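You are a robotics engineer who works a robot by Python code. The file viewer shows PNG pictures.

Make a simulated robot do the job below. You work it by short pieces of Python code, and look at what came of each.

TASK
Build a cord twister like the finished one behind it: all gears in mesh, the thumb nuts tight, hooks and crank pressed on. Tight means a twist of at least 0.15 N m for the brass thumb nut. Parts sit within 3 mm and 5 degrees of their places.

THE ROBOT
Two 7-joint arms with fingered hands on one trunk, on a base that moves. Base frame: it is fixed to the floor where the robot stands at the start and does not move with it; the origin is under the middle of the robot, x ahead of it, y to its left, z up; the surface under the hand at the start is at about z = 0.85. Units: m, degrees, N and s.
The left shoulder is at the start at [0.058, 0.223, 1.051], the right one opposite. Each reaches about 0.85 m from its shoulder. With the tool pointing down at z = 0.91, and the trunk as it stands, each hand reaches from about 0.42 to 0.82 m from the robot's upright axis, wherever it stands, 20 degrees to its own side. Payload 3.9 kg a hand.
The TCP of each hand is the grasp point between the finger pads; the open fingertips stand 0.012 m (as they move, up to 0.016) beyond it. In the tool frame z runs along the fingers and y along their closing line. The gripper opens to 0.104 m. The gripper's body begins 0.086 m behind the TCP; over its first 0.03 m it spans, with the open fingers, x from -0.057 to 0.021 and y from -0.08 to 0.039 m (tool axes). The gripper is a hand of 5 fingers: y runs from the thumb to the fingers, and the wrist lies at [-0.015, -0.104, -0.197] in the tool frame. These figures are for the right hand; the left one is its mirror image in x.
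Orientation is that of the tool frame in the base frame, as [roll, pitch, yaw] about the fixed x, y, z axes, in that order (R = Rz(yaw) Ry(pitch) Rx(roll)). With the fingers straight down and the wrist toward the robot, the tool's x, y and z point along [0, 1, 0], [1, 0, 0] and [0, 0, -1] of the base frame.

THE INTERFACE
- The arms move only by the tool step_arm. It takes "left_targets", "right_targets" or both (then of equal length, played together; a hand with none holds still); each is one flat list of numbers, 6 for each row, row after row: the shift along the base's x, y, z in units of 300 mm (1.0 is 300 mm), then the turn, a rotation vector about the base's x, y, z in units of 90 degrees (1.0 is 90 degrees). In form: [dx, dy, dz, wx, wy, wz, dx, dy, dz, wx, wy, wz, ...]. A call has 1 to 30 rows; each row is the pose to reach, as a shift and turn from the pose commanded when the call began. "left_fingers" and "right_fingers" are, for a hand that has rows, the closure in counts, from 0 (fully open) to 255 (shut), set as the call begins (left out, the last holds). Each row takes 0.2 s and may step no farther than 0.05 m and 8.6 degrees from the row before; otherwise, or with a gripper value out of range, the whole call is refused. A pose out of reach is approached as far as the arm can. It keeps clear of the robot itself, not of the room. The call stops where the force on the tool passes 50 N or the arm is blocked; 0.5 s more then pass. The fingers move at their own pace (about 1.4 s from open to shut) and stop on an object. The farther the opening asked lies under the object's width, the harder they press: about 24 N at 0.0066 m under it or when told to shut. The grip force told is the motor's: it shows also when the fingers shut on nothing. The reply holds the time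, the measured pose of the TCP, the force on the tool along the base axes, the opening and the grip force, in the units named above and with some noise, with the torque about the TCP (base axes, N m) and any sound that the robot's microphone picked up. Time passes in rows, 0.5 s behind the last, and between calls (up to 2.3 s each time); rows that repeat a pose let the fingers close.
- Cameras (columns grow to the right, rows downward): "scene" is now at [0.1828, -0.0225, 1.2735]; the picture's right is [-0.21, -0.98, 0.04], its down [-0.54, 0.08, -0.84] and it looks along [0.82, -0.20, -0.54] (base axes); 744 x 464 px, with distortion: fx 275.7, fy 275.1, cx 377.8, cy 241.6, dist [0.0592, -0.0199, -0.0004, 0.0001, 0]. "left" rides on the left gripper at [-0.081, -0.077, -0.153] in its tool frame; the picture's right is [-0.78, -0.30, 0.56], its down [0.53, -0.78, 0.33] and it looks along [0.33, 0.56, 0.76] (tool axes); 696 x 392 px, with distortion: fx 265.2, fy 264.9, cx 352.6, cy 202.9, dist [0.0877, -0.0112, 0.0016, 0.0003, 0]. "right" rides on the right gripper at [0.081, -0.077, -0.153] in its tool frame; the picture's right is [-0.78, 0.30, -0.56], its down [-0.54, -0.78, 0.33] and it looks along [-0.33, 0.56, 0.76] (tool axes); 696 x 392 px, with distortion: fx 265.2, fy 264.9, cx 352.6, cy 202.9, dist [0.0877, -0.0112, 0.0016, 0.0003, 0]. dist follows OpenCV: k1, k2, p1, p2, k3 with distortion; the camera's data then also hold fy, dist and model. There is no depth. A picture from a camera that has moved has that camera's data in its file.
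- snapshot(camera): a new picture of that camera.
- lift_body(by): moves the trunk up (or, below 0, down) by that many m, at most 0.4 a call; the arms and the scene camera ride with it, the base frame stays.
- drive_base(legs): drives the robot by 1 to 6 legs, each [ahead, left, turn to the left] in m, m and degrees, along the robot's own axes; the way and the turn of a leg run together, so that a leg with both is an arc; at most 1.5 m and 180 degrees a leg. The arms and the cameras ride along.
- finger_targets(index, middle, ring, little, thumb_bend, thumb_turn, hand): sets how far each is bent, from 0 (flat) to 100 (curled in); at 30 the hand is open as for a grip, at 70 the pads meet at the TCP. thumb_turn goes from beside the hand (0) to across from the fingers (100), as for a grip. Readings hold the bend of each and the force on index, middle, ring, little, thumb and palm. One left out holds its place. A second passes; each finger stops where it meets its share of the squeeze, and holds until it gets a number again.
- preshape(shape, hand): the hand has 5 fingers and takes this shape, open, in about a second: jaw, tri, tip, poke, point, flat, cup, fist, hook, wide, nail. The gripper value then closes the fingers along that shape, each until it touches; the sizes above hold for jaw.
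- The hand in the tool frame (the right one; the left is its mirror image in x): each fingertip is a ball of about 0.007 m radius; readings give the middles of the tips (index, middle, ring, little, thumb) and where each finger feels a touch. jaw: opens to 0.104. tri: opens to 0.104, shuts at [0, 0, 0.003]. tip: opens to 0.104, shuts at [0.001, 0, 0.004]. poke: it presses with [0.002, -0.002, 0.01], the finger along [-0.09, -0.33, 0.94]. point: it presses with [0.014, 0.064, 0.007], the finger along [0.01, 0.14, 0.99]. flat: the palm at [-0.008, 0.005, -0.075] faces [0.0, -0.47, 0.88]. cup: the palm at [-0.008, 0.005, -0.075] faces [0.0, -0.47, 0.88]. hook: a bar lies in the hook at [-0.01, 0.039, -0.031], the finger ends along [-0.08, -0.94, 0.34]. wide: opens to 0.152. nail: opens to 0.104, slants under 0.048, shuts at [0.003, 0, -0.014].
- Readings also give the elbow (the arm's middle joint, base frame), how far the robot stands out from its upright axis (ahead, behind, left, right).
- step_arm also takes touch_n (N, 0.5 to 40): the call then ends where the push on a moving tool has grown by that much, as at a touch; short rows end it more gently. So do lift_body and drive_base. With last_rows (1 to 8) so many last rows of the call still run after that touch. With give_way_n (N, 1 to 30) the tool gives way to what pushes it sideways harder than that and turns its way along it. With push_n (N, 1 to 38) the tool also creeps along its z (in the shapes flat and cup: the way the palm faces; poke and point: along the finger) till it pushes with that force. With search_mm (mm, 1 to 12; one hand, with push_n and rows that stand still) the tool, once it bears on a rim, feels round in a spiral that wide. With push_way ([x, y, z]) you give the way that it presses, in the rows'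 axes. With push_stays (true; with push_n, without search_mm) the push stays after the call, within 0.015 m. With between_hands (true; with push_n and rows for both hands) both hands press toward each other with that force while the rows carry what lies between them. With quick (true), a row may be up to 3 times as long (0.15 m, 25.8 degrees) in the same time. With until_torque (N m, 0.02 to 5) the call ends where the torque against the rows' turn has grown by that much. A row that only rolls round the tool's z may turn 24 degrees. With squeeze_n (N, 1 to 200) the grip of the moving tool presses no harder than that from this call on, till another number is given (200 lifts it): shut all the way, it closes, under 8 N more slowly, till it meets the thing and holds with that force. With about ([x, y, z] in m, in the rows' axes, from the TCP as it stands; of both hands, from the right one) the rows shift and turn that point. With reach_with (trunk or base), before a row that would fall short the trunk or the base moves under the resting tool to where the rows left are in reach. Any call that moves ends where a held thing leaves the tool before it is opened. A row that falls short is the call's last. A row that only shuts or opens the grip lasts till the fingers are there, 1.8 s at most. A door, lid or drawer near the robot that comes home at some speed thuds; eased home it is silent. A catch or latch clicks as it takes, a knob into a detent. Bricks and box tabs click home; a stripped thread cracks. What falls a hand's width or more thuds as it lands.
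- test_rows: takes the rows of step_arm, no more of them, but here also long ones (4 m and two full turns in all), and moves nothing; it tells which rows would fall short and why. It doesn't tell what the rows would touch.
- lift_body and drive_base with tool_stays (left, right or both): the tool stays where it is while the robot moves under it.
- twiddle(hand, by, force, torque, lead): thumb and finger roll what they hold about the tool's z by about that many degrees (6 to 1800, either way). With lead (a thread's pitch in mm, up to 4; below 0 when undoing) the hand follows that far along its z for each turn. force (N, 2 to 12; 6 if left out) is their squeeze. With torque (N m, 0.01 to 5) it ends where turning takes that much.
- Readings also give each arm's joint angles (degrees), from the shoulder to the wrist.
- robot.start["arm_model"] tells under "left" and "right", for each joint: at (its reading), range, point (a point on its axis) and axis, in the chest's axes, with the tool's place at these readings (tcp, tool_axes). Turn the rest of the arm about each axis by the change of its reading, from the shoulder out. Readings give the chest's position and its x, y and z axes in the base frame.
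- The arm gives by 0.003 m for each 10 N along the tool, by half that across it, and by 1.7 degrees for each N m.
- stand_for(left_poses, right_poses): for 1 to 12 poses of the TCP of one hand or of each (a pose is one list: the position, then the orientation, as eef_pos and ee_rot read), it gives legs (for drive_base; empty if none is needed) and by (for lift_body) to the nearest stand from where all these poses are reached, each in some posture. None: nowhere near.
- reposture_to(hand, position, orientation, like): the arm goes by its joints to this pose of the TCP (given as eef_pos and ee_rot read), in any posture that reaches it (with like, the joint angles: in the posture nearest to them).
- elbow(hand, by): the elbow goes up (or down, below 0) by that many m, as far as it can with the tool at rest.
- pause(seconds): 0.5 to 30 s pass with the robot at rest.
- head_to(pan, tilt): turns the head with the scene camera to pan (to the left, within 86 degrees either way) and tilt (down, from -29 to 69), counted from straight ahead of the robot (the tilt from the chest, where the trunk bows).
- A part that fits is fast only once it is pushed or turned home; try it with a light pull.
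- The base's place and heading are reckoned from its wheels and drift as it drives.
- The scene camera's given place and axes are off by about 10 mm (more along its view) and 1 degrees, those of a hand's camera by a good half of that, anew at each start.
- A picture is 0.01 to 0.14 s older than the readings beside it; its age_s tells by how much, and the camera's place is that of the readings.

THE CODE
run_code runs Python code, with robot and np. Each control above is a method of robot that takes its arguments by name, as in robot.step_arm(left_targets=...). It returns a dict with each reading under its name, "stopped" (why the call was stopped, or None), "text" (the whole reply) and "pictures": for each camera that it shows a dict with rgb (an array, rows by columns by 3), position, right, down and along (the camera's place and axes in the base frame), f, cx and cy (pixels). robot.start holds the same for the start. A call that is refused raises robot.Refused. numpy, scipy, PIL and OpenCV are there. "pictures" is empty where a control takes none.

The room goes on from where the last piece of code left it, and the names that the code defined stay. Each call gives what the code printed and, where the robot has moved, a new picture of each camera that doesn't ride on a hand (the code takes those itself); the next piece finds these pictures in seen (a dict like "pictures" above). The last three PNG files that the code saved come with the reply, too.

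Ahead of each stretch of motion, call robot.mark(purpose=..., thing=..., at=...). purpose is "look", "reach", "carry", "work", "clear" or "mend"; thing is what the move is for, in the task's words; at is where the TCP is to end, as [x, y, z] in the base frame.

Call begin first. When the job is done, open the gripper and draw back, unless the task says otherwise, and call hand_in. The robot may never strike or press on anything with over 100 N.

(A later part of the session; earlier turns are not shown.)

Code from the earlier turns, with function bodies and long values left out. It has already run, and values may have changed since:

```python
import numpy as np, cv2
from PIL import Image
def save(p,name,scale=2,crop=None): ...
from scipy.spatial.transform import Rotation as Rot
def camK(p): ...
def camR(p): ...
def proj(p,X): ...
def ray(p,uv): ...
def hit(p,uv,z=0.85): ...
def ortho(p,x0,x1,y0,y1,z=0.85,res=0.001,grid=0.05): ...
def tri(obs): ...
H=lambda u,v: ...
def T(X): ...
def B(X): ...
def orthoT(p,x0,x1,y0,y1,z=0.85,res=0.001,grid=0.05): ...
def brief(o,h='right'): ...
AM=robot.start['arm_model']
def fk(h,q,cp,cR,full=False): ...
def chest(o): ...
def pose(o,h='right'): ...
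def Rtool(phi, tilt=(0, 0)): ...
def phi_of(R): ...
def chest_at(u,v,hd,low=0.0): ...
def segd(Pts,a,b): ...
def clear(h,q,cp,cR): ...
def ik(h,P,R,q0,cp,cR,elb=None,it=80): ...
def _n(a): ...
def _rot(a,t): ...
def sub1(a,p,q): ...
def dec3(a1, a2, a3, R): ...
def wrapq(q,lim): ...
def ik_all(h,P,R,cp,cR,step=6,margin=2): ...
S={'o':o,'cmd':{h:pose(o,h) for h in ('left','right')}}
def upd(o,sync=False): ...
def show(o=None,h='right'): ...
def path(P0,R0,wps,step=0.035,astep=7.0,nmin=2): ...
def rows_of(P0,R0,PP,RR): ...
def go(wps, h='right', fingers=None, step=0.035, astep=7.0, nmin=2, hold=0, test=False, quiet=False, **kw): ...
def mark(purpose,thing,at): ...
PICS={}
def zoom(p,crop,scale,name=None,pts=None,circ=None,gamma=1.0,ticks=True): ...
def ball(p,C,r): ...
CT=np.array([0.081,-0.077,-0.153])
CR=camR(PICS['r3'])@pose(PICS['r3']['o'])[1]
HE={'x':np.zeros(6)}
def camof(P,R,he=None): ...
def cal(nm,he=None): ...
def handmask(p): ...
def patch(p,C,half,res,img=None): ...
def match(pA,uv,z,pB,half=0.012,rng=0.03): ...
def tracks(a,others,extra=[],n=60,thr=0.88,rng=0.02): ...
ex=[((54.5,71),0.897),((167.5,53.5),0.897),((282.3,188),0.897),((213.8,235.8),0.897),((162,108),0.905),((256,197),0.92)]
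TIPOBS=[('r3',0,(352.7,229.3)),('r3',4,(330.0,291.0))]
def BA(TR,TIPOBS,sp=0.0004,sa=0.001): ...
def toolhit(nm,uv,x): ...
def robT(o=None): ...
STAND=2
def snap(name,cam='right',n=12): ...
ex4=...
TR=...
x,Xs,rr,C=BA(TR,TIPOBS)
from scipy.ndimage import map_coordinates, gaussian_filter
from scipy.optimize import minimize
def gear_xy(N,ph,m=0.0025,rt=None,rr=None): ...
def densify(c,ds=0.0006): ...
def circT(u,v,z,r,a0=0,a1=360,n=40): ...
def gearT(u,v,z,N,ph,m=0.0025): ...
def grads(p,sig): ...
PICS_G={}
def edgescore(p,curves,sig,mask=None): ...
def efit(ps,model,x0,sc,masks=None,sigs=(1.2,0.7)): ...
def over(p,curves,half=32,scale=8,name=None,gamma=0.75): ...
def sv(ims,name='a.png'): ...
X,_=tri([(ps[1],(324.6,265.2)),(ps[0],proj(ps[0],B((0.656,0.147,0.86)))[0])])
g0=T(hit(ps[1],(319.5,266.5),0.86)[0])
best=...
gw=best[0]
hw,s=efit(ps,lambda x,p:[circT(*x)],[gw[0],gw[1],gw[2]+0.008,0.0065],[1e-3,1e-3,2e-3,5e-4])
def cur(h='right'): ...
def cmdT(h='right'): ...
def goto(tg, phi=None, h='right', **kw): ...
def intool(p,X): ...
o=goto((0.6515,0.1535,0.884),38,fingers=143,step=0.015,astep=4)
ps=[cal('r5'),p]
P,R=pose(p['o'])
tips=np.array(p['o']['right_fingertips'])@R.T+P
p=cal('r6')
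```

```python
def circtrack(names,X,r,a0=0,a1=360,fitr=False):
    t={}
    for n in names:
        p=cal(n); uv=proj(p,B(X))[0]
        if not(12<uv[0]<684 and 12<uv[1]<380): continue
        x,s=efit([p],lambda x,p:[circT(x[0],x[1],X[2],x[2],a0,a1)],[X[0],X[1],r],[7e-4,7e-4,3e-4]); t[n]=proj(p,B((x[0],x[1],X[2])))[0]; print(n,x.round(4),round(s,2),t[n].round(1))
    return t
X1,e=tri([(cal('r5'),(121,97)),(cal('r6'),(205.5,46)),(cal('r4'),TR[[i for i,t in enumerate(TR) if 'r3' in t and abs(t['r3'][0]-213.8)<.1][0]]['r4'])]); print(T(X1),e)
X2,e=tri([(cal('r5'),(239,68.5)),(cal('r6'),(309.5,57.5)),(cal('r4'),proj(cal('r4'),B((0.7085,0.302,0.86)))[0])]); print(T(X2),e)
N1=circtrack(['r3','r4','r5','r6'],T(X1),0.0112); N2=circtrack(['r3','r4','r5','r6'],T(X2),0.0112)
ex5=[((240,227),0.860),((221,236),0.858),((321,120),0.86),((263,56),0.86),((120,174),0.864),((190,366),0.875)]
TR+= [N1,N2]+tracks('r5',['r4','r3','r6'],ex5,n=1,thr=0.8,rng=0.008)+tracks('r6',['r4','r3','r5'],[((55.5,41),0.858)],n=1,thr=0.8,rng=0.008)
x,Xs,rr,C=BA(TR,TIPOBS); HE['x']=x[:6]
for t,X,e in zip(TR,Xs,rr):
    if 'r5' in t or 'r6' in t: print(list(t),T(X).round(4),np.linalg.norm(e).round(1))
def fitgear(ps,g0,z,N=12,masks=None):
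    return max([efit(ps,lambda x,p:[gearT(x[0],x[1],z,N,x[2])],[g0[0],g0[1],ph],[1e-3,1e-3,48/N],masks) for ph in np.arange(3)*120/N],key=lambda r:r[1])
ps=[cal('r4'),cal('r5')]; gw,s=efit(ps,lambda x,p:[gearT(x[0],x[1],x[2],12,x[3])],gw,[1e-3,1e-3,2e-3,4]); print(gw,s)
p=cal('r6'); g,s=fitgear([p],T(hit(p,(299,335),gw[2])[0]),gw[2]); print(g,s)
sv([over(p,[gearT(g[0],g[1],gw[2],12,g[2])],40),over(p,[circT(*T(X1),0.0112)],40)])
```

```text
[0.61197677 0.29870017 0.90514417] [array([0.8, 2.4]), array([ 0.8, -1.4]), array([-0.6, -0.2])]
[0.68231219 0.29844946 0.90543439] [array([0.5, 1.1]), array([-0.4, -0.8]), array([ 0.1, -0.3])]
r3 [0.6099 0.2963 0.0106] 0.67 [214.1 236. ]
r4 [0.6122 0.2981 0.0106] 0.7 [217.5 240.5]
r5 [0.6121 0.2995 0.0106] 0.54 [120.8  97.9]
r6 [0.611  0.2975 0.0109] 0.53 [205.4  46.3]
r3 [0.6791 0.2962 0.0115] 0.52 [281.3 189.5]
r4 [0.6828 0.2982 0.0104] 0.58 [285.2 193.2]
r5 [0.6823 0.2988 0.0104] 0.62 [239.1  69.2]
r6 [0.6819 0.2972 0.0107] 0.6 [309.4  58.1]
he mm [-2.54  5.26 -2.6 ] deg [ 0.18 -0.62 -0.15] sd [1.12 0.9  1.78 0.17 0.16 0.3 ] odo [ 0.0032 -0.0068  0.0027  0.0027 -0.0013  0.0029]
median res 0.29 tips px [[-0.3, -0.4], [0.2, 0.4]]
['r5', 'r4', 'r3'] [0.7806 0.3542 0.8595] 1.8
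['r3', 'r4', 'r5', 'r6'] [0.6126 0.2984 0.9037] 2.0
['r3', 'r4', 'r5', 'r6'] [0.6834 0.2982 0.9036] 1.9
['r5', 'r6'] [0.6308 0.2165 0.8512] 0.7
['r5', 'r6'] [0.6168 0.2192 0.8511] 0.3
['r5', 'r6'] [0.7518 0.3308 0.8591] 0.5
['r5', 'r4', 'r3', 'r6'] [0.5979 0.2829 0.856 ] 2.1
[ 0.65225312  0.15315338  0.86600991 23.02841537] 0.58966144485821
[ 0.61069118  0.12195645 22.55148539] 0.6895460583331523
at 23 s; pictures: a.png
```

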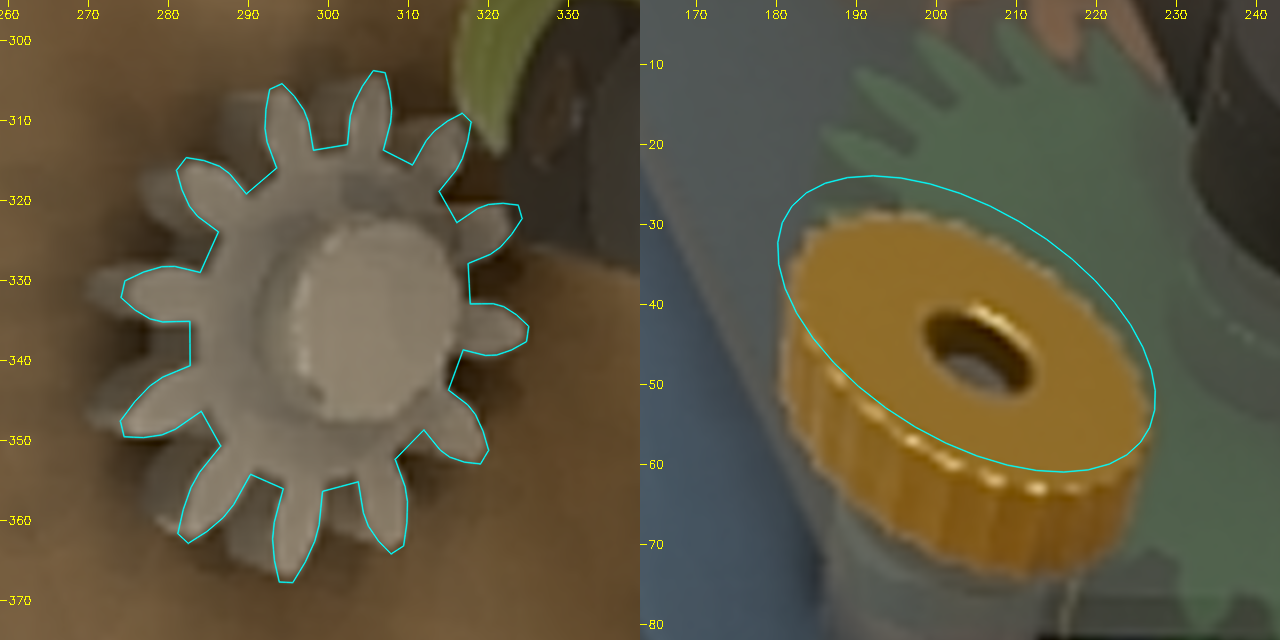

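```python
for n in ('r0','r1','r2','r3','r4','r5','r6'):
    q=PICS[n]; P,R=pose(q['o']); Rt=camR(q).T@CR
    s=''
    if 'right_joint angles' in q['o']:
        Pf,Rf=fk('right',q['o']['right_joint angles'],*chest(q['o'])); s='fk-read %s %s'%((T(Pf-P)*1e3).round(1),np.degrees(T(Rot.from_matrix(Rf@R.T).as_rotvec())).round(2))
    print(n,'cam in tool',(R.T@(q['position']-P)*1e3).round(1),'pic-read',(T(q['position']-Rt@CT-P)*1e3).round(1),np.degrees(T(Rot.from_matrix(Rt@R.T).as_rotvec())).round(2),s,q['age_s'])
names=sorted({k for t in TR for k in t})
for i,n in enumerate(names): d=x[12+6*i:][:6]; print(n,(T(d[:3])*1e3).round(2),np.degrees(T(d[3:])).round(2))
q=robot.snapshot(camera='right')['pictures']['right']; print(q['position'],PICS['r6']['position'])
```

```text
r0 cam in tool [  78.7  -76.8 -154.3] pic-read [ 1.8 -1.6  1.5] [ 0.14 -0.11 -0.15] fk-read [-0.4 -0.8  2.2] [ 0.18 -0.1   0.07] 0.113
r1 cam in tool [  79.9  -76.6 -152.6] pic-read [ 1.3 -0.7 -0.2] [ 0.05 -0.13 -0.13]  0.098
r2 cam in tool [  79.3  -77.6 -152.4] pic-read [ 1.  -1.5 -0.3] [ 0.17 -0.16 -0.1 ]  0.091
r3 cam in tool [  79.   -76.6 -152.1] pic-read [ 1.1 -1.8 -0.9] [-0.  0. -0.] fk-read [-0.7 -0.6  1.3] [ 0.2  -0.08  0.01] 0.118
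r4 cam in tool [  80.8  -76.9 -153.3] pic-read [ 0.6 -0.6  0.7] [-0.15 -0.16 -0.04] fk-read [-0.7 -0.3  1.1] [ 0.04 -0.07 -0.02] 0.108
r5 cam in tool [  80.1  -77.5 -152.8] pic-read [ 0.4 -0.5 -0. ] [ 0.18 -0.18  0.07] fk-read [ 0.1 -1.8 -0.7] [ 0.17 -0.06  0.18] 0.112
r6 cam in tool [  81.   -77.1 -152.7] pic-read [ 0.3 -0.3  0. ] [-0.   -0.17 -0.12] fk-read [ 0.5  0.2 -2. ] [ 0.08 -0.06 -0.04] 0.1
r0 [0.07 0.06 0.03] [ 0.01 -0.01 -0.  ]
r1 [-0.06 -0.07 -0.04] [-0.02  0.01  0.01]
r2 [ 0.   -0.    0.04] [-0.   -0.    0.01]
r3 [ 0.   -0.    0.27] [-0.07 -0.04 -0.  ]
r4 [-0.13  0.17 -0.33] [ 0.07  0.05 -0.  ]
r5 [ 0.12 -0.44 -0.09] [-0.01 -0.01  0.01]
r6 [-0.02  0.27  0.13] [ 0.01  0.   -0.02]
[ 0.5244 -0.214   1.039 ] [ 0.5244 -0.214   1.039 ]
at 23 s; pictures: none, as the robot has not moved
```

```python
CR_old=CR.copy()
Rs=[Rot.from_matrix(camR(PICS[n])@pose(PICS[n]['o'])[1]) for n in ('r0','r1','r2','r3','r4','r5','r6')]
CR=Rot.concatenate(Rs).mean().as_matrix(); print(CR.round(3))
def picpose(q):
    Rt=camR(q).T@CR; return q['position']-Rt@CT,Rt
def cost(rr): return sum(e@e for e in rr)
for mode in ('read','pic'):
    for n in PICS:
        if PICS[n]['cam']=='right':
            PICS[n]['pose']=pose(PICS[n]['o']) if mode=='read' else picpose(PICS[n])
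    x,Xs,rr,C=BA(TR,TIPOBS,sp=0.00005,sa=0.0001); print(mode,cost(rr))
    for t,X,e in zip(TR,Xs,rr):
        if 'r5' in t or 'r6' in t: print('   ',list(t),T(X).round(4),np.linalg.norm(e).round(1))
```

```text
[[-0.776  0.297 -0.556]
 [-0.536 -0.776  0.334]
 [-0.332  0.557  0.761]]
he mm [-2.61  5.57 -2.59] deg [ 0.41 -0.6  -0.27] sd [0.95 0.83 1.77 0.1  0.07 0.21] odo [ 0.0037 -0.0072  0.0027  0.0026 -0.0007  0.0016]
median res 0.41 tips px [[-0.2, -0.3], [0.2, 0.5]]
read 78.56196052185167
    ['r5', 'r4', 'r3'] [0.7787 0.3534 0.861 ] 2.0
    ['r3', 'r4', 'r5', 'r6'] [0.6125 0.2982 0.9037] 2.3
    ['r3', 'r4', 'r5', 'r6'] [0.6831 0.2981 0.9036] 2.2
    ['r5', 'r6'] [0.632  0.217  0.8478] 1.4
    ['r5', 'r6'] [0.6178 0.2198 0.8477] 1.1
    ['r5', 'r6'] [0.7553 0.3336 0.8552] 0.1
    ['r5', 'r4', 'r3', 'r6'] [0.5978 0.2827 0.8561] 2.4
he mm [-1.56  5.76 -2.9 ] deg [ 0.42 -0.76  0.  ] sd [0.97 0.86 1.81 0.11 0.07 0.23] odo [ 0.0022 -0.0044  0.0023  0.0026 -0.0037  0.0069]
median res 0.39 tips px [[-0.4, -0.3], [0.4, 0.5]]
pic 77.17270429255633
    ['r5', 'r4', 'r3'] [0.7773 0.3517 0.8631] 2.2
    ['r3', 'r4', 'r5', 'r6'] [0.6127 0.2976 0.9043] 2.5
    ['r3', 'r4', 'r5', 'r6'] [0.6833 0.2975 0.904 ] 2.4
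    ['r5', 'r6'] [0.6323 0.2169 0.8474] 1.5
    ['r5', 'r6'] [0.6181 0.2197 0.8474] 1.3
    ['r5', 'r6'] [0.7594 0.3354 0.8519] 0.7
    ['r5', 'r4', 'r3', 'r6'] [0.598  0.282  0.8573] 2.5
at 23 s; pictures: none, as the robot has not moved
```

```python
def fkpose(o): 
    P,R=fk('right',o['right_joint angles'],*chest(o)); u_,_,v_=np.linalg.svd(R); return P,u_@v_
for mode in ('fk','free'):
    for n in PICS:
        if PICS[n]['cam']=='right':
            o_=PICS[n]['o']; PICS[n]['pose']=fkpose(o_) if (mode=='fk' and 'right_joint angles' in o_) else pose(o_)
    x,Xs,rr,C=BA(TR,TIPOBS,*((0.00005,0.0001) if mode=='fk' else (0.001,0.002))); print(mode,cost(rr))
    for t,X,e in zip(TR,Xs,rr):
        if 'r5' in t or 'r6' in t: print('   ',list(t),T(X).round(4),np.linalg.norm(e).round(1))
for i,n in enumerate(names): d=x[12+6*i:][:6]; print(n,(T(d[:3])*1e3).round(2),np.degrees(T(d[3:])).round(2))
HE['x']=x[:6]
p=cal('r6'); print(fitgear([p],g,0.866), cur(), cmdT())
```

```text
he mm [-3.04  5.47 -2.58] deg [ 0.39 -0.49 -0.23] sd [0.84 0.73 1.54 0.11 0.07 0.17] odo [ 0.003  -0.006  -0.0002  0.0023 -0.0028  0.0044]
median res 0.32 tips px [[-0.3, -0.6], [0.1, 0.2]]
fk 57.28694871941246
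    ['r5', 'r4', 'r3'] [0.7825 0.3547 0.8575] 2.1
    ['r3', 'r4', 'r5', 'r6'] [0.6129 0.2978 0.9019] 1.5
    ['r3', 'r4', 'r5', 'r6'] [0.6844 0.2979 0.9016] 1.7
    ['r5', 'r6'] [0.629  0.2149 0.8547] 0.0
    ['r5', 'r6'] [0.6153 0.2175 0.855 ] 0.1
    ['r5', 'r6'] [0.7549 0.3323 0.855 ] 0.9
    ['r5', 'r4', 'r3', 'r6'] [0.598  0.2822 0.8546] 1.5
he mm [-2.41  4.79 -3.18] deg [ 0.27 -0.56 -0.28] sd [1.26 1.02 1.87 0.24 0.23 0.38] odo [ 0.003  -0.0067  0.0026  0.0024 -0.0015  0.0038]
median res 0.26 tips px [[-0.3, -0.3], [0.3, 0.2]]
free 153.48166818924514
    ['r5', 'r4', 'r3'] [0.7812 0.3552 0.8591] 1.3
    ['r3', 'r4', 'r5', 'r6'] [0.6123 0.2988 0.9039] 0.7
    ['r3', 'r4', 'r5', 'r6'] [0.6833 0.2987 0.9038] 2.1
    ['r5', 'r6'] [0.6283 0.2156 0.8571] 0.7
    ['r5', 'r6'] [0.6147 0.2183 0.8572] 0.5
    ['r5', 'r6'] [0.7501 0.33   0.8612] 0.5
    ['r5', 'r4', 'r3', 'r6'] [0.5976 0.2833 0.8561] 0.9
r0 [ 0.09  0.09 -0.03] [ 0.01 -0.02 -0.  ]
r1 [-0.02 -0.12 -0.19] [-0.03  0.02  0.01]
r2 [-0.03 -0.04  0.23] [-0.02  0.    0.03]
r3 [0.06 0.04 0.33] [-0.07 -0.04 -0.02]
r4 [-0.23  0.58 -0.63] [0.09 0.07 0.  ]
r5 [-0.22 -1.21  0.4 ] [-0.02 -0.03  0.05]
r6 [ 0.35  0.66 -0.11] [ 0.02  0.   -0.08]
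(array([ 0.61055153,  0.12183674, 22.59594687]), 0.6943763818805104) [0.65092941 0.15303828 0.8862    ] [0.65062706 0.15099398 0.8851    ]
at 23 s; pictures: none, as the robot has not moved
```

```python
def best(o,h='right',w=0.75):
    P,R=pose(o,h)
    if h+'_joint angles' not in o: return P,R
    Pf,Rf=fk(h,o[h+'_joint angles'],*chest(o)); u_,_,v_=np.linalg.svd(w*Rf+(1-w)*R); return w*Pf+(1-w)*P,u_@v_
for n in PICS:
    if PICS[n]['cam']=='right': PICS[n]['pose']=best(PICS[n]['o'])
x,Xs,rr,C=BA(TR,TIPOBS,0.0003,0.0007); HE['x']=x[:6]
def snap(name,cam='right',n=10):
    ps=[robot.snapshot(camera=cam)['pictures'][cam] for _ in range(n)]
    p=dict(ps[-1]); p['f32']=np.mean([q['rgb'] for q in ps],0).astype(np.float32); p['rgb']=p['f32'].round().astype(np.uint8); p['o']={k:v for k,v in S['o'].items() if k!='pictures'}; p['cam']=cam; p['stand']=STAND; PICS[name]=p
    if cam!='right': return p
    p['pose']=best(p['o']); return cal(name)
def cur(h='right'): return T(best(S['o'],h)[0])
def intool(p,X): P,R=p['pose']; return R.T@(B(X)-P)
def show(o=None,h='right'):
    o=o or S['o']; P,R=best(o,h); c,el=clear(h,o[h+'_joint angles'],*chest(o))
    print('pos',T(P).round(4),'read-pos',(T(pose(o,h)[0]-P)*1e3).round(1),'cmd-pos',(T(S['cmd'][h][0]-P)*1e3).round(1),'phi %.1f'%phi_of(R),'z',T(R[:,2])[:2].round(3),'F',T(o[h+'_wrist_force']).round(1),'M',T(o[h+'_moment']).round(2),'open',o[h+'_opening'],'grip',o[h+'_grasp_force'],'ff',o[h+'_finger forces'])
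    print('  q',o[h+'_joint angles'],'card',min(c.values()),min(c,key=c.get),'elbow',el,'t',o['t'],o.get(h+" joints allow a turn about the tool's z of",''))
    if o.get('stopped'): print('  STOPPED:',o['stopped'])
    for ln in o['text'].split('\n'):
        if ln.split(':')[0] not in o: print('  >>',ln)
gw,s=efit([cal('r4'),cal('r5')],lambda x,p:[gearT(x[0],x[1],x[2],12,x[3])],gw,[1e-3,1e-3,2e-3,4]); print(gw,s)
hw,s=efit([cal('r4'),cal('r5')],lambda x,p:[circT(*x)],hw,[1e-3,1e-3,2e-3,5e-4]); print(hw,s)
ZG=gw[2]
g,s=fitgear([cal('r6')],g,ZG); print(g,s)
mark('mend','the white gear',(g[0],g[1],0.864))
off=cmdT()-cur()
o=go([(np.array([0.640,0.145,0.894])+off,38),(np.array([g[0]+0.005,g[1]+0.004,0.893])+off,38),(np.array([g[0],g[1],0.883])+off,37.6)],step=0.012)
p=snap('r7'); g,s=fitgear([p],g,ZG); print(g,s,intool(p,(g[0],g[1],ZG)))
def tipballs(p):
    P,R=p['pose']; tips=np.array(p['o']['right_fingertips'])@R.T+P; return [ball(p,tips[0],0.0062),ball(p,tips[4],0.0073)]
zoom(p,(280,200,390,320),6,'a.png',circ=tipballs(p)+[proj(p,B(gearT(g[0],g[1],ZG,12,g[2])))],gamma=0.7);
```

```text
he mm [-2.74  5.49 -2.57] deg [ 0.38 -0.56 -0.21] sd [1.03 0.83 1.68 0.15 0.14 0.27] odo [ 0.0031 -0.0062  0.001   0.0022 -0.0028  0.0045]
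median res 0.29 tips px [[-0.3, -0.5], [0.2, 0.3]]
[ 0.65280243  0.15153348  0.86415628 22.95917701] 0.6091517986407224
[0.65287551 0.15137712 0.87154155 0.00683182] 0.4731271572594775
[ 0.61118515  0.12203315 22.50835548] 0.6908807624351847
pos [0.6117 0.1222 0.8826] read-pos [-0.1  0.2  0.8] cmd-pos [-1.2 -2.4  0.8] phi 37.7 z [0.001 0.001] F [ 0.3 -0.   0.5] M [-0.02 -0.01  0.  ] open 0.0453 grip 0.1 ff [0.1, 0.1, 0.0, 0.0, 0.0, 0.0]
  q [38.6, 116.2, -123.6, 89.6, -114.4, -32.2, -141.8] card 0.287 upper elbow [0.422 0.106 1.353] t 24.5 [20.0, -80.0]
[ 0.61035334  0.12205998 22.28990015] 0.663327014616468 [ 0.00072363 -0.0012172   0.01845947]
at 25 s; pictures: scene, a.png
```

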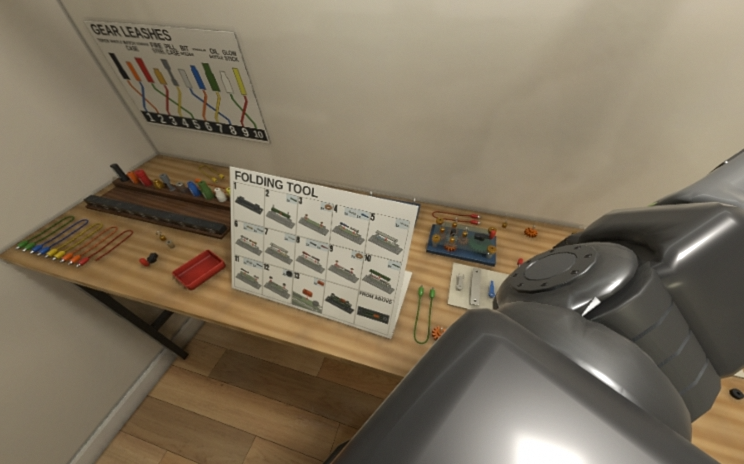

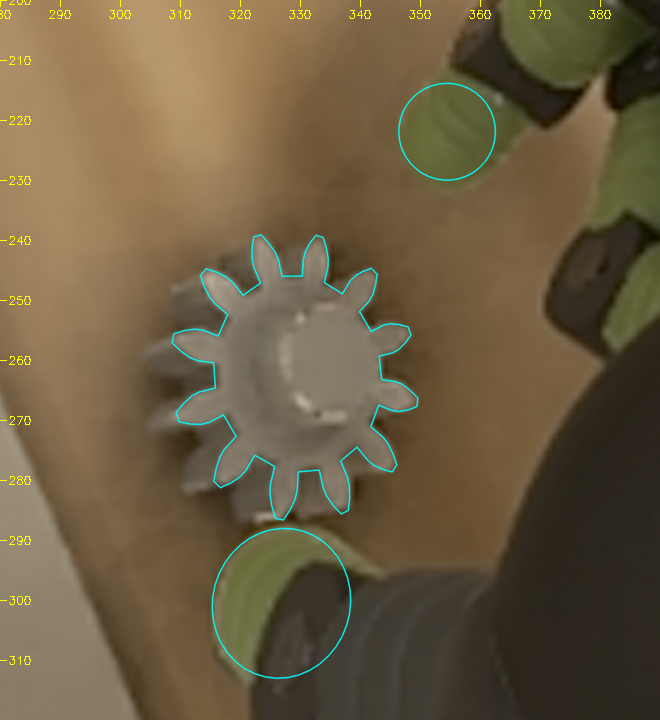

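```python
mark('reach','the white gear',(g[0],g[1],0.8645))
o=goto((g[0]+0.0002,g[1]+0.0002,0.8645),None,step=0.007,touch_n=3)
def grip(counts,h='right',n=1,quiet=False,**kw):
    o=upd(robot.step_arm(**{h+'_targets':[0.0]*(6*n),h+'_fingers':int(counts)},**kw))
    if not quiet: show(o,h)
    return o
p=snap('r8'); g,s=fitgear([p],g,ZG); print(g,s,intool(p,(g[0],g[1],ZG)))
a=zoom(p,(290,195,400,320),6,circ=tipballs(p)+[proj(p,B(gearT(g[0],g[1],ZG,12,g[2])))],gamma=0.7)
t=intool(p,(g[0],g[1],ZG))
if abs(t[0])<0.002 and abs(t[1])<0.003 and not o['stopped']:
    o=grip(255,squeeze_n=6); print(o['text'].split('right_shape')[1][:600])
    p=snap('r9'); g9,s=fitgear([p],g,ZG); print(g9,s,intool(p,(g9[0],g9[1],ZG)))
    sv([a,zoom(p,(290,195,400,320),6,circ=tipballs(p)+[proj(p,B(gearT(g9[0],g9[1],ZG,12,g9[2])))],gamma=0.7)])
else: sv([a])
```

```text
pos [0.6097 0.1233 0.8646] read-pos [-0.7  0.5  0.4] cmd-pos [-0.4 -3.5  0.7] phi 37.7 z [0.002 0.001] F [ 0.5 -0.1 -0.1] M [ 0.01 -0.   -0.01] open 0.0453 grip 0.0 ff [0.0, 0.0, 0.1, 0.1, 0.1, 0.0]
  q [41.6, 113.8, -127.2, 88.2, -111.5, -32.5, -144.7] card 0.286 upper elbow [0.427 0.106 1.338] t 25.8 [20.0, -80.0]
[ 0.6091746   0.12264733 22.30938329] 0.6432384733704986 [-0.00019175 -0.00087027  0.00047538]
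pos [0.6096 0.1225 0.8654] read-pos [-0.   1.2 -0.4] cmd-pos [-0.3 -2.7 -0.1] phi 37.6 z [ 0.001 -0.001] F [-0.1  0.1  2.2] M [-0.02 -0.01 -0.02] open 0.026 grip 5.1 ff [4.5, 0.0, 0.1, 0.0, 4.2, 0.1]
  q [41.4, 113.9, -127.1, 88.2, -111.6, -32.5, -144.5] card 0.286 upper elbow [0.427 0.106 1.339] t 27.4 [20.0, -80.0]
: tip
right_bend: [59.0, 97.0, 99.0, 100.0, 60.0, 100.0]
right_finger forces: [4.5, 0.0, 0.1, 0.0, 4.2, 0.1]
right_fingertips: [[-0.0005, 0.0201, 0.0036], [-0.0091, -0.0032, -0.0533], [-0.0253, -0.0074, -0.0607], [-0.0363, -0.0073, -0.0656], [-0.0009, -0.0217, 0.0027]]
right_touch: [[0.0008, 0.0172, 0.0054], -, -, -, [0.0022, -0.0166, 0.0049]]
right_joint angles: [41.4, 113.9, -127.1, 88.2, -111.6, -32.5, -144.5]
right_elbow: [0.3993, -0.1866, 1.3393]
right joints allow a turn about the tool's z of: [20.0, -80.0]
trunk travel left (down, up): [-0.375, 0.017]
robot x, y, heading: [0.2755, 0.335
[ 0.60847221  0.12388474 16.44479498] 0.40913940893711903 [ 0.00177019 -0.00010253  0.00121926]
at 27 s; pictures: scene, a.png
```

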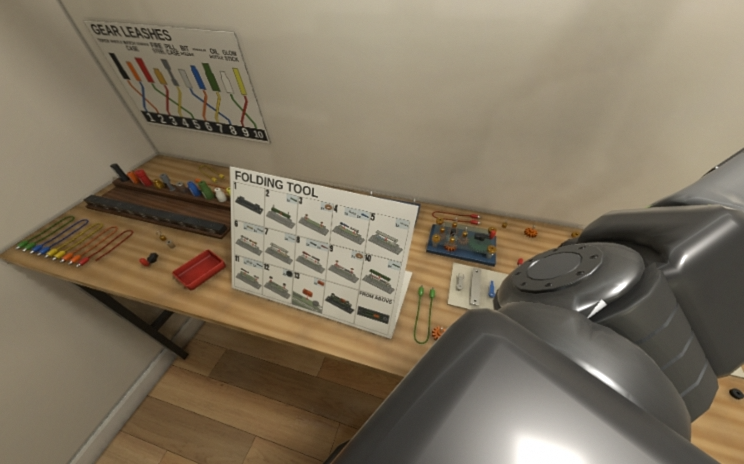

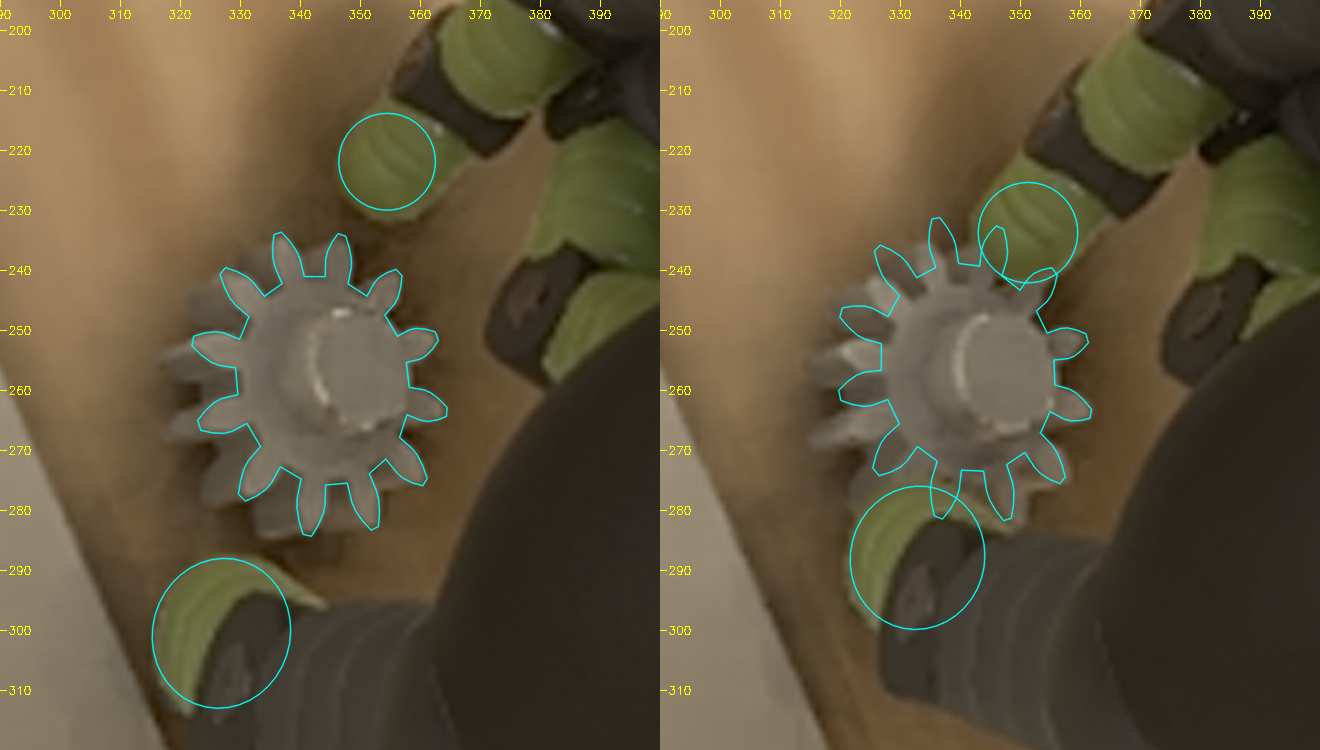

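```python
mark('mend','the white gear',(0.6085,0.1228,0.861))
o=grip(152,quiet=True)
c=cur(); o=goto((0.6085,0.1232,0.8575),None,step=0.002,touch_n=2.5)
print(o['right_fingertips'],o.get('right_touch'))
p=snap('r10')
for z in (0.856,0.858,0.860,0.862):
    x_,s=efit([p],lambda x,p:[gearT(x[0],x[1],z,12,x[2],x[3])],[*(T(hit(p,proj(cal('r8'),B((g[0],g[1],ZG)))[0]+[1,-1],z)[0])[:2]),22.3,0.00255],[1e-3,1e-3,3,4e-5]); print(z,x_,s,intool(p,(x_[0],x_[1],z)))
zoom(p,(290,195,400,320),6,'a.png',circ=tipballs(p)+[proj(p,B(gearT(x_[0],x_[1],z,12,x_[2],x_[3])))],gamma=0.7);
```

```text
pos [0.611  0.1228 0.8623] read-pos [ 0.6 -0.1  1.5] cmd-pos [ 0.6 -0.1  1.5] phi 37.7 z [0.001 0.001] F [0.4 0.1 0.9] M [ 0.05 -0.01  0.02] open 0.0414 grip 0.1 ff [1.2, 0.0, 0.0, 0.0, 0.0, 0.1]
  q [41.8, 113.2, -127.7, 87.6, -111.2, -32.8, -144.7] card 0.285 upper elbow [0.429 0.107 1.336] t 30.4 [20.0, -80.0]
  STOPPED: stopped in row 5 (right hand): the force on the tool changed by as much as was asked; the commanded pose now lies on the row's line, as far along as the tool got
[[0.0, 0.0286, 0.0037], [-0.0089, -0.0036, -0.0471], [-0.0246, -0.0073, -0.0564], [-0.0358, -0.0076, -0.0626], [0.0009, -0.0289, 0.0033]] [[0.0032, 0.0299, 0.0122], None, None, None, None]
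0.856 [ 0.61538184  0.12299103 22.6947991   0.00221253] 0.38290306488950604 [-0.00254743  0.0035755   0.006302  ]
0.858 [ 0.6121476   0.12396347 16.85112286  0.00249285] 0.4379652583345213 [0.00019865 0.00161388 0.00429773]
0.86 [ 0.61129473  0.12387662 16.81932917  0.00244387] 0.4370969312995111 [0.00065046 0.00088895 0.00229641]
0.862 [ 0.61133866  0.12365293 22.67593078  0.00212988] 0.38290109300586544 [0.00044567 0.00078999 0.00029635]
at 30 s; pictures: scene, a.png
```

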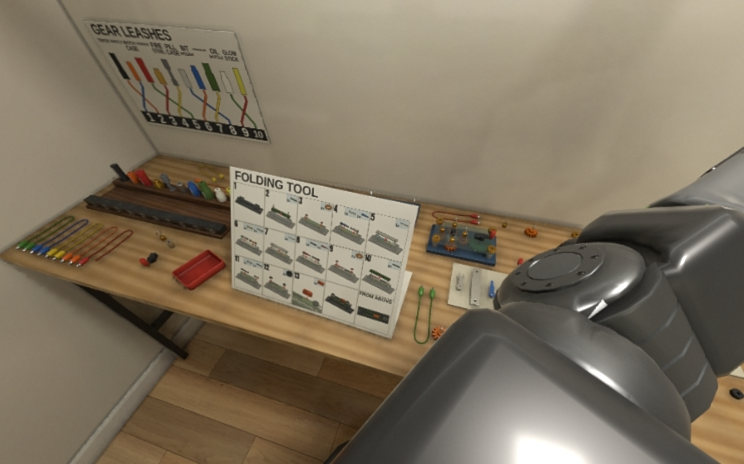

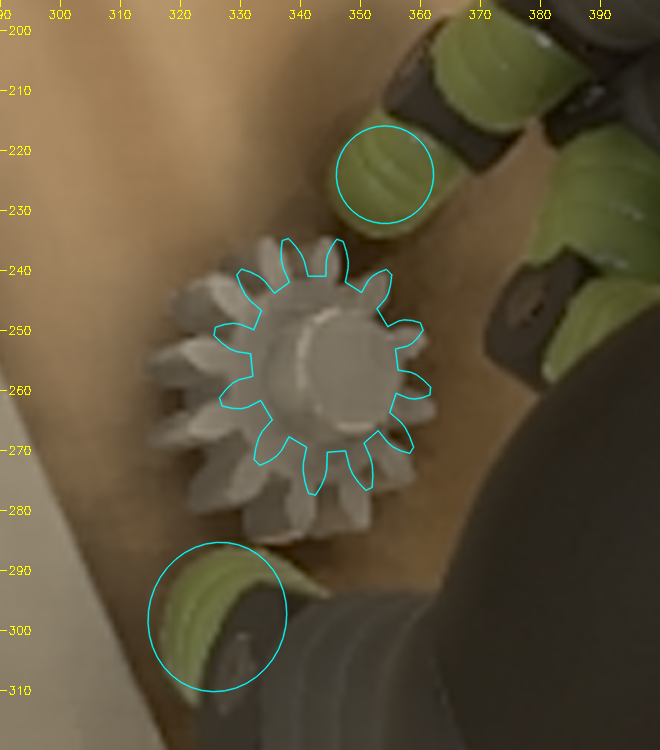

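```python
ps=[cal(n) for n in ('r6','r7','r8')]
x_,s=efit(ps,lambda x,p:[gearT(x[0],x[1],x[2],12,x[3],x[4])],[0.6103,0.1222,0.864,22.4,0.0025],[1e-3,1e-3,2e-3,3,4e-5]); print(x_,s)
p=cal('r10')
for z in (0.858,0.861,0.864):
    g0=T(hit(p,(342,258.5),z)[0])
    x_,s=efit([p],lambda x,p:[gearT(x[0],x[1],z,12,x[2],x[3])],[g0[0],g0[1],22.3,0.00255],[5e-4,5e-4,2,3e-5],sigs=(0.7,)); print(z,x_,s,intool(p,(x_[0],x_[1],z)))
    a=np.radians(x_[2]+120); tipb=np.array([x_[0]+7*x_[3]*np.cos(a),x_[1]+7*x_[3]*np.sin(a)])
    print([ (zb,proj(p,B((*tipb,zb)))[0].round(1)) for zb in (z,0.855,0.852,0.85)])
zoom(p,(305,215,375,305),11,'a.png',gamma=0.7);
```

```text
[ 0.61203702  0.12161986  0.86091811 22.52408415  0.00249095] 0.6096164546772055
0.858 [ 0.61134453  0.12206214 23.52190964  0.0025436 ] 0.6620312267679863 [-0.00081486 -0.00018412  0.00429546]
[(0.858, array([320. , 252.8])), (0.855, array([317.9, 253.6])), (0.852, array([315.9, 254.4])), (0.85, array([314.6, 254.9]))]
0.861 [ 0.60937325  0.12241858 23.53176395  0.00249647] 0.6620222827867748 [ 0.0006711  -0.00152148  0.00129272]
[(0.861, array([320. , 252.8])), (0.855, array([315.8, 254.4])), (0.852, array([313.8, 255.2])), (0.85, array([312.5, 255.8]))]
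0.864 [ 0.60739939  0.12277124 23.52484298  0.00244824] 0.6620292724077905 [ 0.00215564 -0.00286318 -0.00171002]
[(0.864, array([320. , 252.8])), (0.855, array([313.7, 255.3])), (0.852, array([311.7, 256.1])), (0.85, array([310.4, 256.6]))]
at 30 s; pictures: a.png
```

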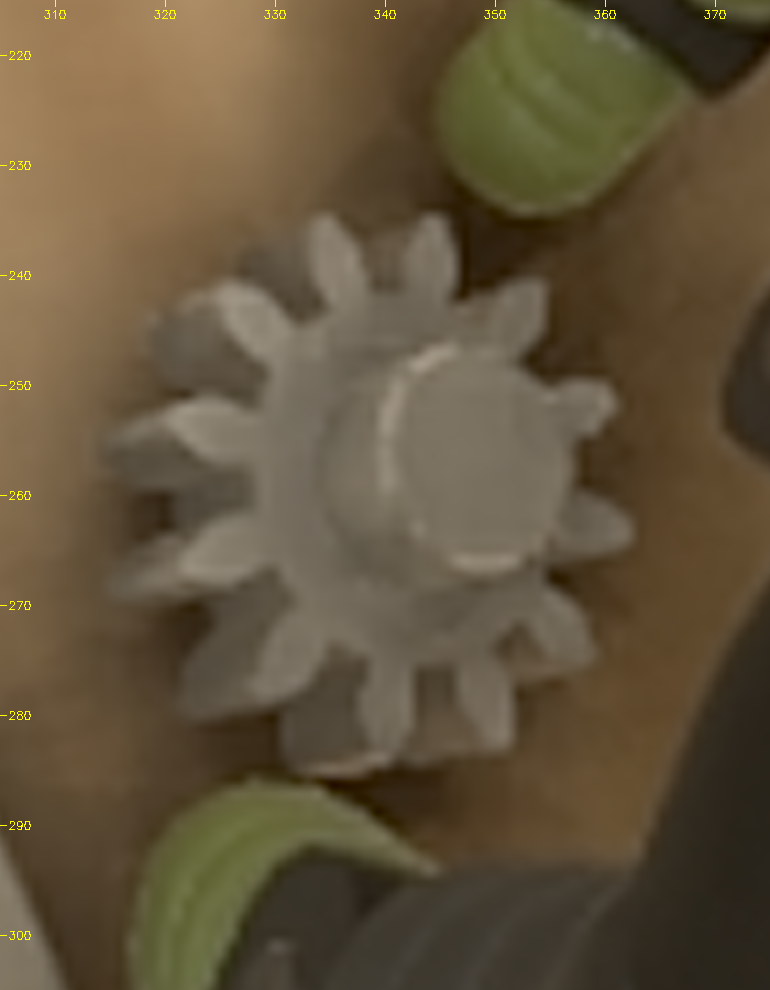

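```python
ZG=0.8605
o=grip(255,squeeze_n=7); print(o['right_fingertips'],o.get('right_touch'))
p=snap('r11'); 
def inhand(p,model,x0,sc,mask=None,sigs=(1.0,0.7)):
    # model gives curves in tool coordinates
    P,R=p['pose']; return efit([p],lambda x,q:[T(P+c@R.T) for c in model(x)],x0,sc,[mask],sigs)
def toT(p,cs): P,R=p['pose']; return [T(P+c@R.T) for c in cs]
def fingermask(p):
    im=p['f32']; r,g,b=im[...,0],im[...,1],im[...,2]
    m=((g>0.93*r)&(b<0.62*g))|(im.max(2)<52)
    return 1-cv2.dilate(m.astype(np.float32),np.ones((3,3)))
def geartool(x,N=12):
    c=gearT(0,0,0,N,x[3]); return c@Rot.from_rotvec(np.radians([x[4],x[5],0])).as_matrix().T+x[:3]
zt=cur()[2]-ZG
xa,s=inhand(p,lambda x:[geartool([x[0],x[1],zt,x[2],0,0])],[0.0003,-0.0008,15],[5e-4,5e-4,2],fingermask(p)); print(zt,xa,s)
a=over(p,toT(p,[geartool([xa[0],xa[1],zt,xa[2],0,0])]),40,7)
c=cur(); mark('carry','the white gear',(0.733,0.639,0.88))
o=goto(c+[0,0,0.035],None,step=0.01); print(o['right_fingertips'],o.get('right_touch'))
p=snap('r12'); xb,s=inhand(p,lambda x:[geartool([x[0],x[1],zt,x[2],x[3],x[4]])],[*xa,0,0],[5e-4,5e-4,2,3,3],fingermask(p)); print(xb,s)
sv([a,over(p,toT(p,[geartool([xb[0],xb[1],zt,*xb[2:]])]),40,7)])
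```

```text
pos [0.6103 0.122  0.8616] read-pos [-0.   0.   0.5] cmd-pos [1.3 0.6 2.2] phi 37.7 z [ 0.001 -0.   ] F [-0.2  0.4  1.1] M [ 0.02 -0.05  0.02] open 0.029 grip 7.0 ff [8.4, 0.0, 0.1, 0.1, 6.6, 0.1]
  q [41.8, 113.2, -127.8, 87.6, -111.2, -32.8, -144.7] card 0.285 upper elbow [0.429 0.107 1.336] t 31.5 [20.0, -80.0]
[[0.0, 0.02, 0.0042], [-0.0088, -0.0038, -0.05], [-0.0249, -0.0073, -0.0582], [-0.0361, -0.008, -0.0644], [0.0002, -0.0221, 0.0025]] [[0.0006, 0.017, 0.0052], None, None, None, [0.0, -0.0182, 0.0032]]
0.0011458166824784843 [-0.00029438 -0.00109218 15.71908954] 0.22714716923045505
pos [0.6097 0.1219 0.896 ] read-pos [0.1 1.  0.5] cmd-pos [1.9 0.8 2.8] phi 37.7 z [ 0. -0.] F [-0.3  0.9  0. ] M [ 0.02  0.01 -0.02] open 0.0283 grip 6.7 ff [7.4, 0.0, 0.1, 0.0, 6.9, 0.0]
  q [36.0, 118.1, -121.2, 91.2, -115.5, -32.3, -140.5] card 0.288 upper elbow [0.418 0.108 1.365] t 33.0 [20.0, -80.0]
[[0.0009, 0.0197, 0.0044], [-0.0092, -0.0024, -0.0585], [-0.0254, -0.0037, -0.0662], [-0.0364, -0.0054, -0.0703], [0.0002, -0.0221, 0.0025]] [[-0.0001, 0.017, 0.0042], None, None, None, [-0.0003, -0.0168, 0.0023]]
[-0.0003448  -0.00037777 14.34944157  0.00549118 -1.44168374] 0.2774209399355083
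at 33 s; pictures: scene, a.png
```

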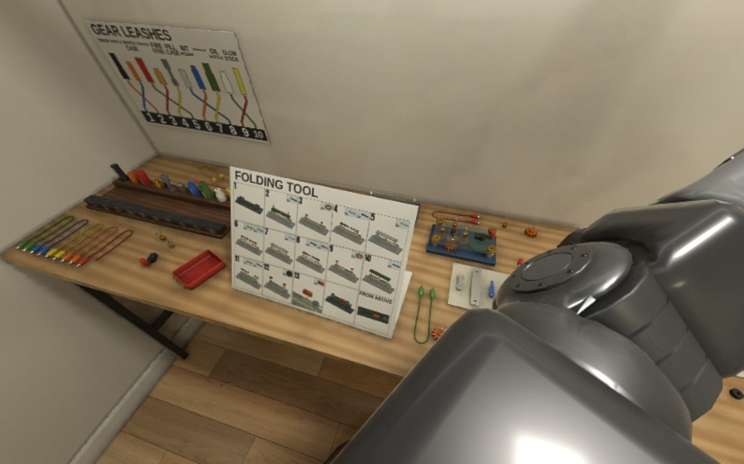

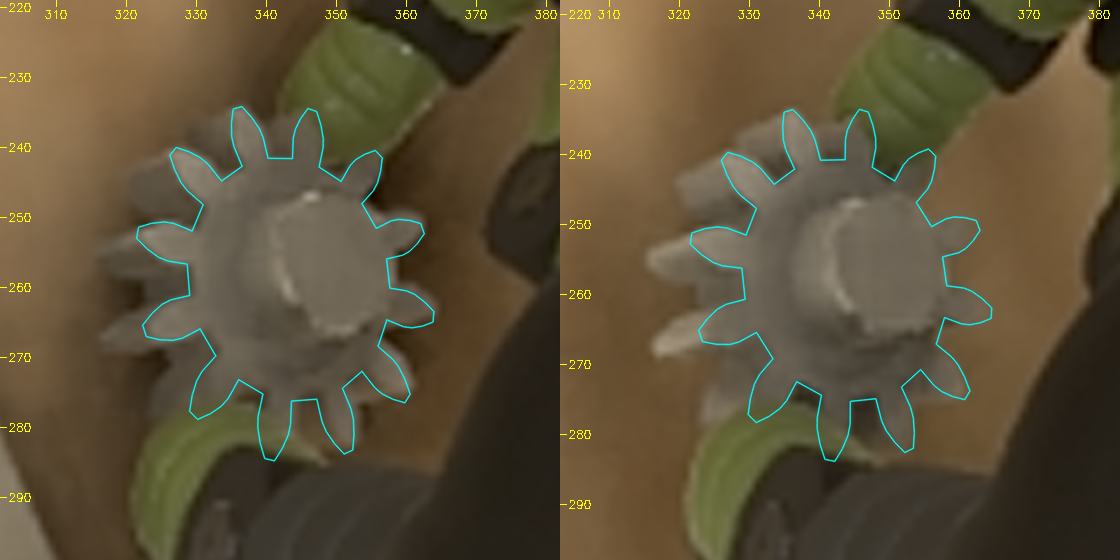

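```python
def simpath(q0,PP,RR,cp,cR,W=None,h='right'):
    q=np.array(q0,float); lim=np.array(AM[h]['range']); out=[]; W=np.ones(7) if W is None else W
    for P,R in zip(PP,RR):
        for _ in range(8):
            p_,R_,pts,axs=fk(h,q,cp,cR,True)
            e=np.r_[P-p_,0.3*Rot.from_matrix(R@R_.T).as_rotvec()]; J=np.r_[np.cross(axs,p_-pts).T,0.3*axs.T]; w=W.copy()
            for _ in range(3):
                dq=np.degrees(w*(J.T@np.linalg.solve((J*w)@J.T+1e-5*np.eye(6),e))); bad=((q+dq>lim[:,1]-1)&(dq>0))|((q+dq<lim[:,0]+1)&(dq<0))
                if not (bad&(w>1e-5)).any(): break
                w[bad]=1e-6
            q=q+dq*min(1,10/np.abs(dq).max())
            if np.linalg.norm(e)<2e-4: break
        out.append(q.copy())
    return np.array(out)
for a,b in (('r4','r5'),('r5','r6'),('r6','r7'),('r7','r8'),('r11','r12')):
    oa,ob=PICS[a]['o'],PICS[b]['o']; Pa,Ra=fkpose(oa); Pb,Rb=fkpose(ob); PP,RR=path(Pa,Ra,[(Pb,Rb)],0.01,2)
    print(a,b,'from',oa['right_joint angles'],'\n   pred',simpath(oa['right_joint angles'],PP,RR,*chest(oa))[-1].round(1),'\n   real',np.array(ob['right_joint angles']))
def sim(wps,q0=None,ch=None,every=3):
    o=S['o']; ch=ch or chest(o); q0=o['right_joint angles'] if q0 is None else q0; P0,R0=fk('right',q0,*ch); u_,_,v_=np.linalg.svd(R0); R0=u_@v_
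    W=[]
    for w in wps: W.append((B(w[0]),w[1] if isinstance(w[1],np.ndarray) else (Rtool(w[1]) if w[1] is not None else (W[-1][1] if W else R0))))
    PP,RR=path(P0,R0,W,0.02,4); Q=simpath(q0,PP,RR,*ch); worst=9
    for i,(P,q) in enumerate(zip(PP,Q)):
        c,el=clear('right',q,*ch); worst=min(worst,min(c.values()))
        if i%every==0 or i==len(Q)-1: print(T(P).round(3),q.round(0),c,el,'err %.3f'%np.linalg.norm(fk('right',q,*ch)[0]-P))
    print('worst',worst); return Q[-1]
sim([((0.66,0.22,0.975),38),((0.70,0.45,0.975),38),((0.725,0.60,0.95),40),((0.733,0.639,0.88),40)]);
```

```text
r4 r5 from [71.8, 131.2, -103.7, 109.9, -110.5, 25.7, -145.5] 
   pred [  70.7  127.3 -119.4   95.7  -88.4    8.  -169.8] 
   real [  52.6  122.4 -115.7   96.  -101.3   -4.5 -146.8]
r5 r6 from [52.6, 122.4, -115.7, 96.0, -101.3, -4.5, -146.8] 
   pred [  34.2  113.1 -114.1   86.2 -119.   -27.9 -133.8] 
   real [  34.   113.1 -114.1   86.2 -118.7  -28.1 -134. ]
r6 r7 from [34.0, 113.1, -114.1, 86.2, -118.7, -28.1, -134.0] 
   pred [  38.7  116.2 -123.7   89.6 -114.5  -32.2 -141.7] 
   real [  38.6  116.2 -123.6   89.6 -114.4  -32.2 -141.8]
r7 r8 from [38.6, 116.2, -123.6, 89.6, -114.4, -32.2, -141.8] 
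   pred [  41.8  113.8 -127.3   88.2 -111.6  -32.4 -144.6] 
   real [  41.6  113.8 -127.2   88.2 -111.5  -32.5 -144.7]
r11 r12 from [41.8, 113.2, -127.8, 87.6, -111.2, -32.8, -144.7] 
   pred [  36.3  118.2 -121.3   91.3 -115.8  -32.1 -140.4] 
   real [  36.   118.1 -121.2   91.2 -115.5  -32.3 -140.5]
[0.614 0.128 0.905] [  34.  119. -118.   92. -117.  -31. -139.] {'upper': 0.288, 'fore': 0.364, 'hand': 0.374, 'cam': 0.32} [0.417 0.11  1.372] err 0.000
[0.638 0.169 0.95 ] [  25.  124. -103.   97. -121.  -26. -130.] {'upper': 0.288, 'fore': 0.341, 'hand': 0.336, 'cam': 0.28} [0.413 0.129 1.408] err 0.000
[0.658 0.214 0.975] [  18.  126.  -92.  100. -123.  -21. -123.] {'upper': 0.288, 'fore': 0.31, 'hand': 0.3, 'cam': 0.24} [0.418 0.148 1.425] err 0.000
[0.673 0.266 0.975] [  14.  124.  -82.  101. -123.  -14. -120.] {'upper': 0.287, 'fore': 0.268, 'hand': 0.264, 'cam': 0.195} [0.43  0.16  1.421] err 0.000
[0.684 0.324 0.975] [  10.  122.  -70.  103. -122.   -5. -118.] {'upper': 0.283, 'fore': 0.22, 'hand': 0.221, 'cam': 0.146} [0.444 0.172 1.414] err 0.000
[0.691 0.386 0.975] [   3.  119.  -56.  103. -120.    3. -115.] {'upper': 0.277, 'fore': 0.173, 'hand': 0.179, 'cam': 0.102} [0.462 0.191 1.403] err 0.000
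[0.699 0.446 0.975] [  -9.  117.  -38.  100. -116.   10. -116.] {'upper': 0.265, 'fore': 0.136, 'hand': 0.145, 'cam': 0.078} [0.481 0.219 1.391] err 0.000
[0.71  0.508 0.971] [ -27.  116.  -18.   95. -110.   14. -119.] {'upper': 0.246, 'fore': 0.115, 'hand': 0.125, 'cam': 0.081} [0.5   0.256 1.374] err 0.000
[0.719 0.569 0.961] [ -46.  121.    0.   87. -104.   15. -119.] {'upper': 0.218, 'fore': 0.105, 'hand': 0.122, 'cam': 0.087} [0.513 0.311 1.361] err 0.000
[0.727 0.612 0.94 ] [ -59.  127.    7.   79.  -96.   12. -121.] {'upper': 0.188, 'fore': 0.097, 'hand': 0.125, 'cam': 0.093} [0.517 0.363 1.346] err 0.000
[0.732 0.637 0.888] [ -64.  129.    8.   79. -121.    9.  -94.] {'upper': 0.172, 'fore': 0.079, 'hand': 0.114, 'cam': 0.09} [0.518 0.38  1.332] err 0.033
[0.733 0.639 0.88 ] [ -65.  129.    8.   79. -121.    9.  -94.] {'upper': 0.171, 'fore': 0.078, 'hand': 0.114, 'cam': 0.09} [0.519 0.38  1.331] err 0.039
worst 0.078
at 33 s; pictures: none, as the robot has not moved
```

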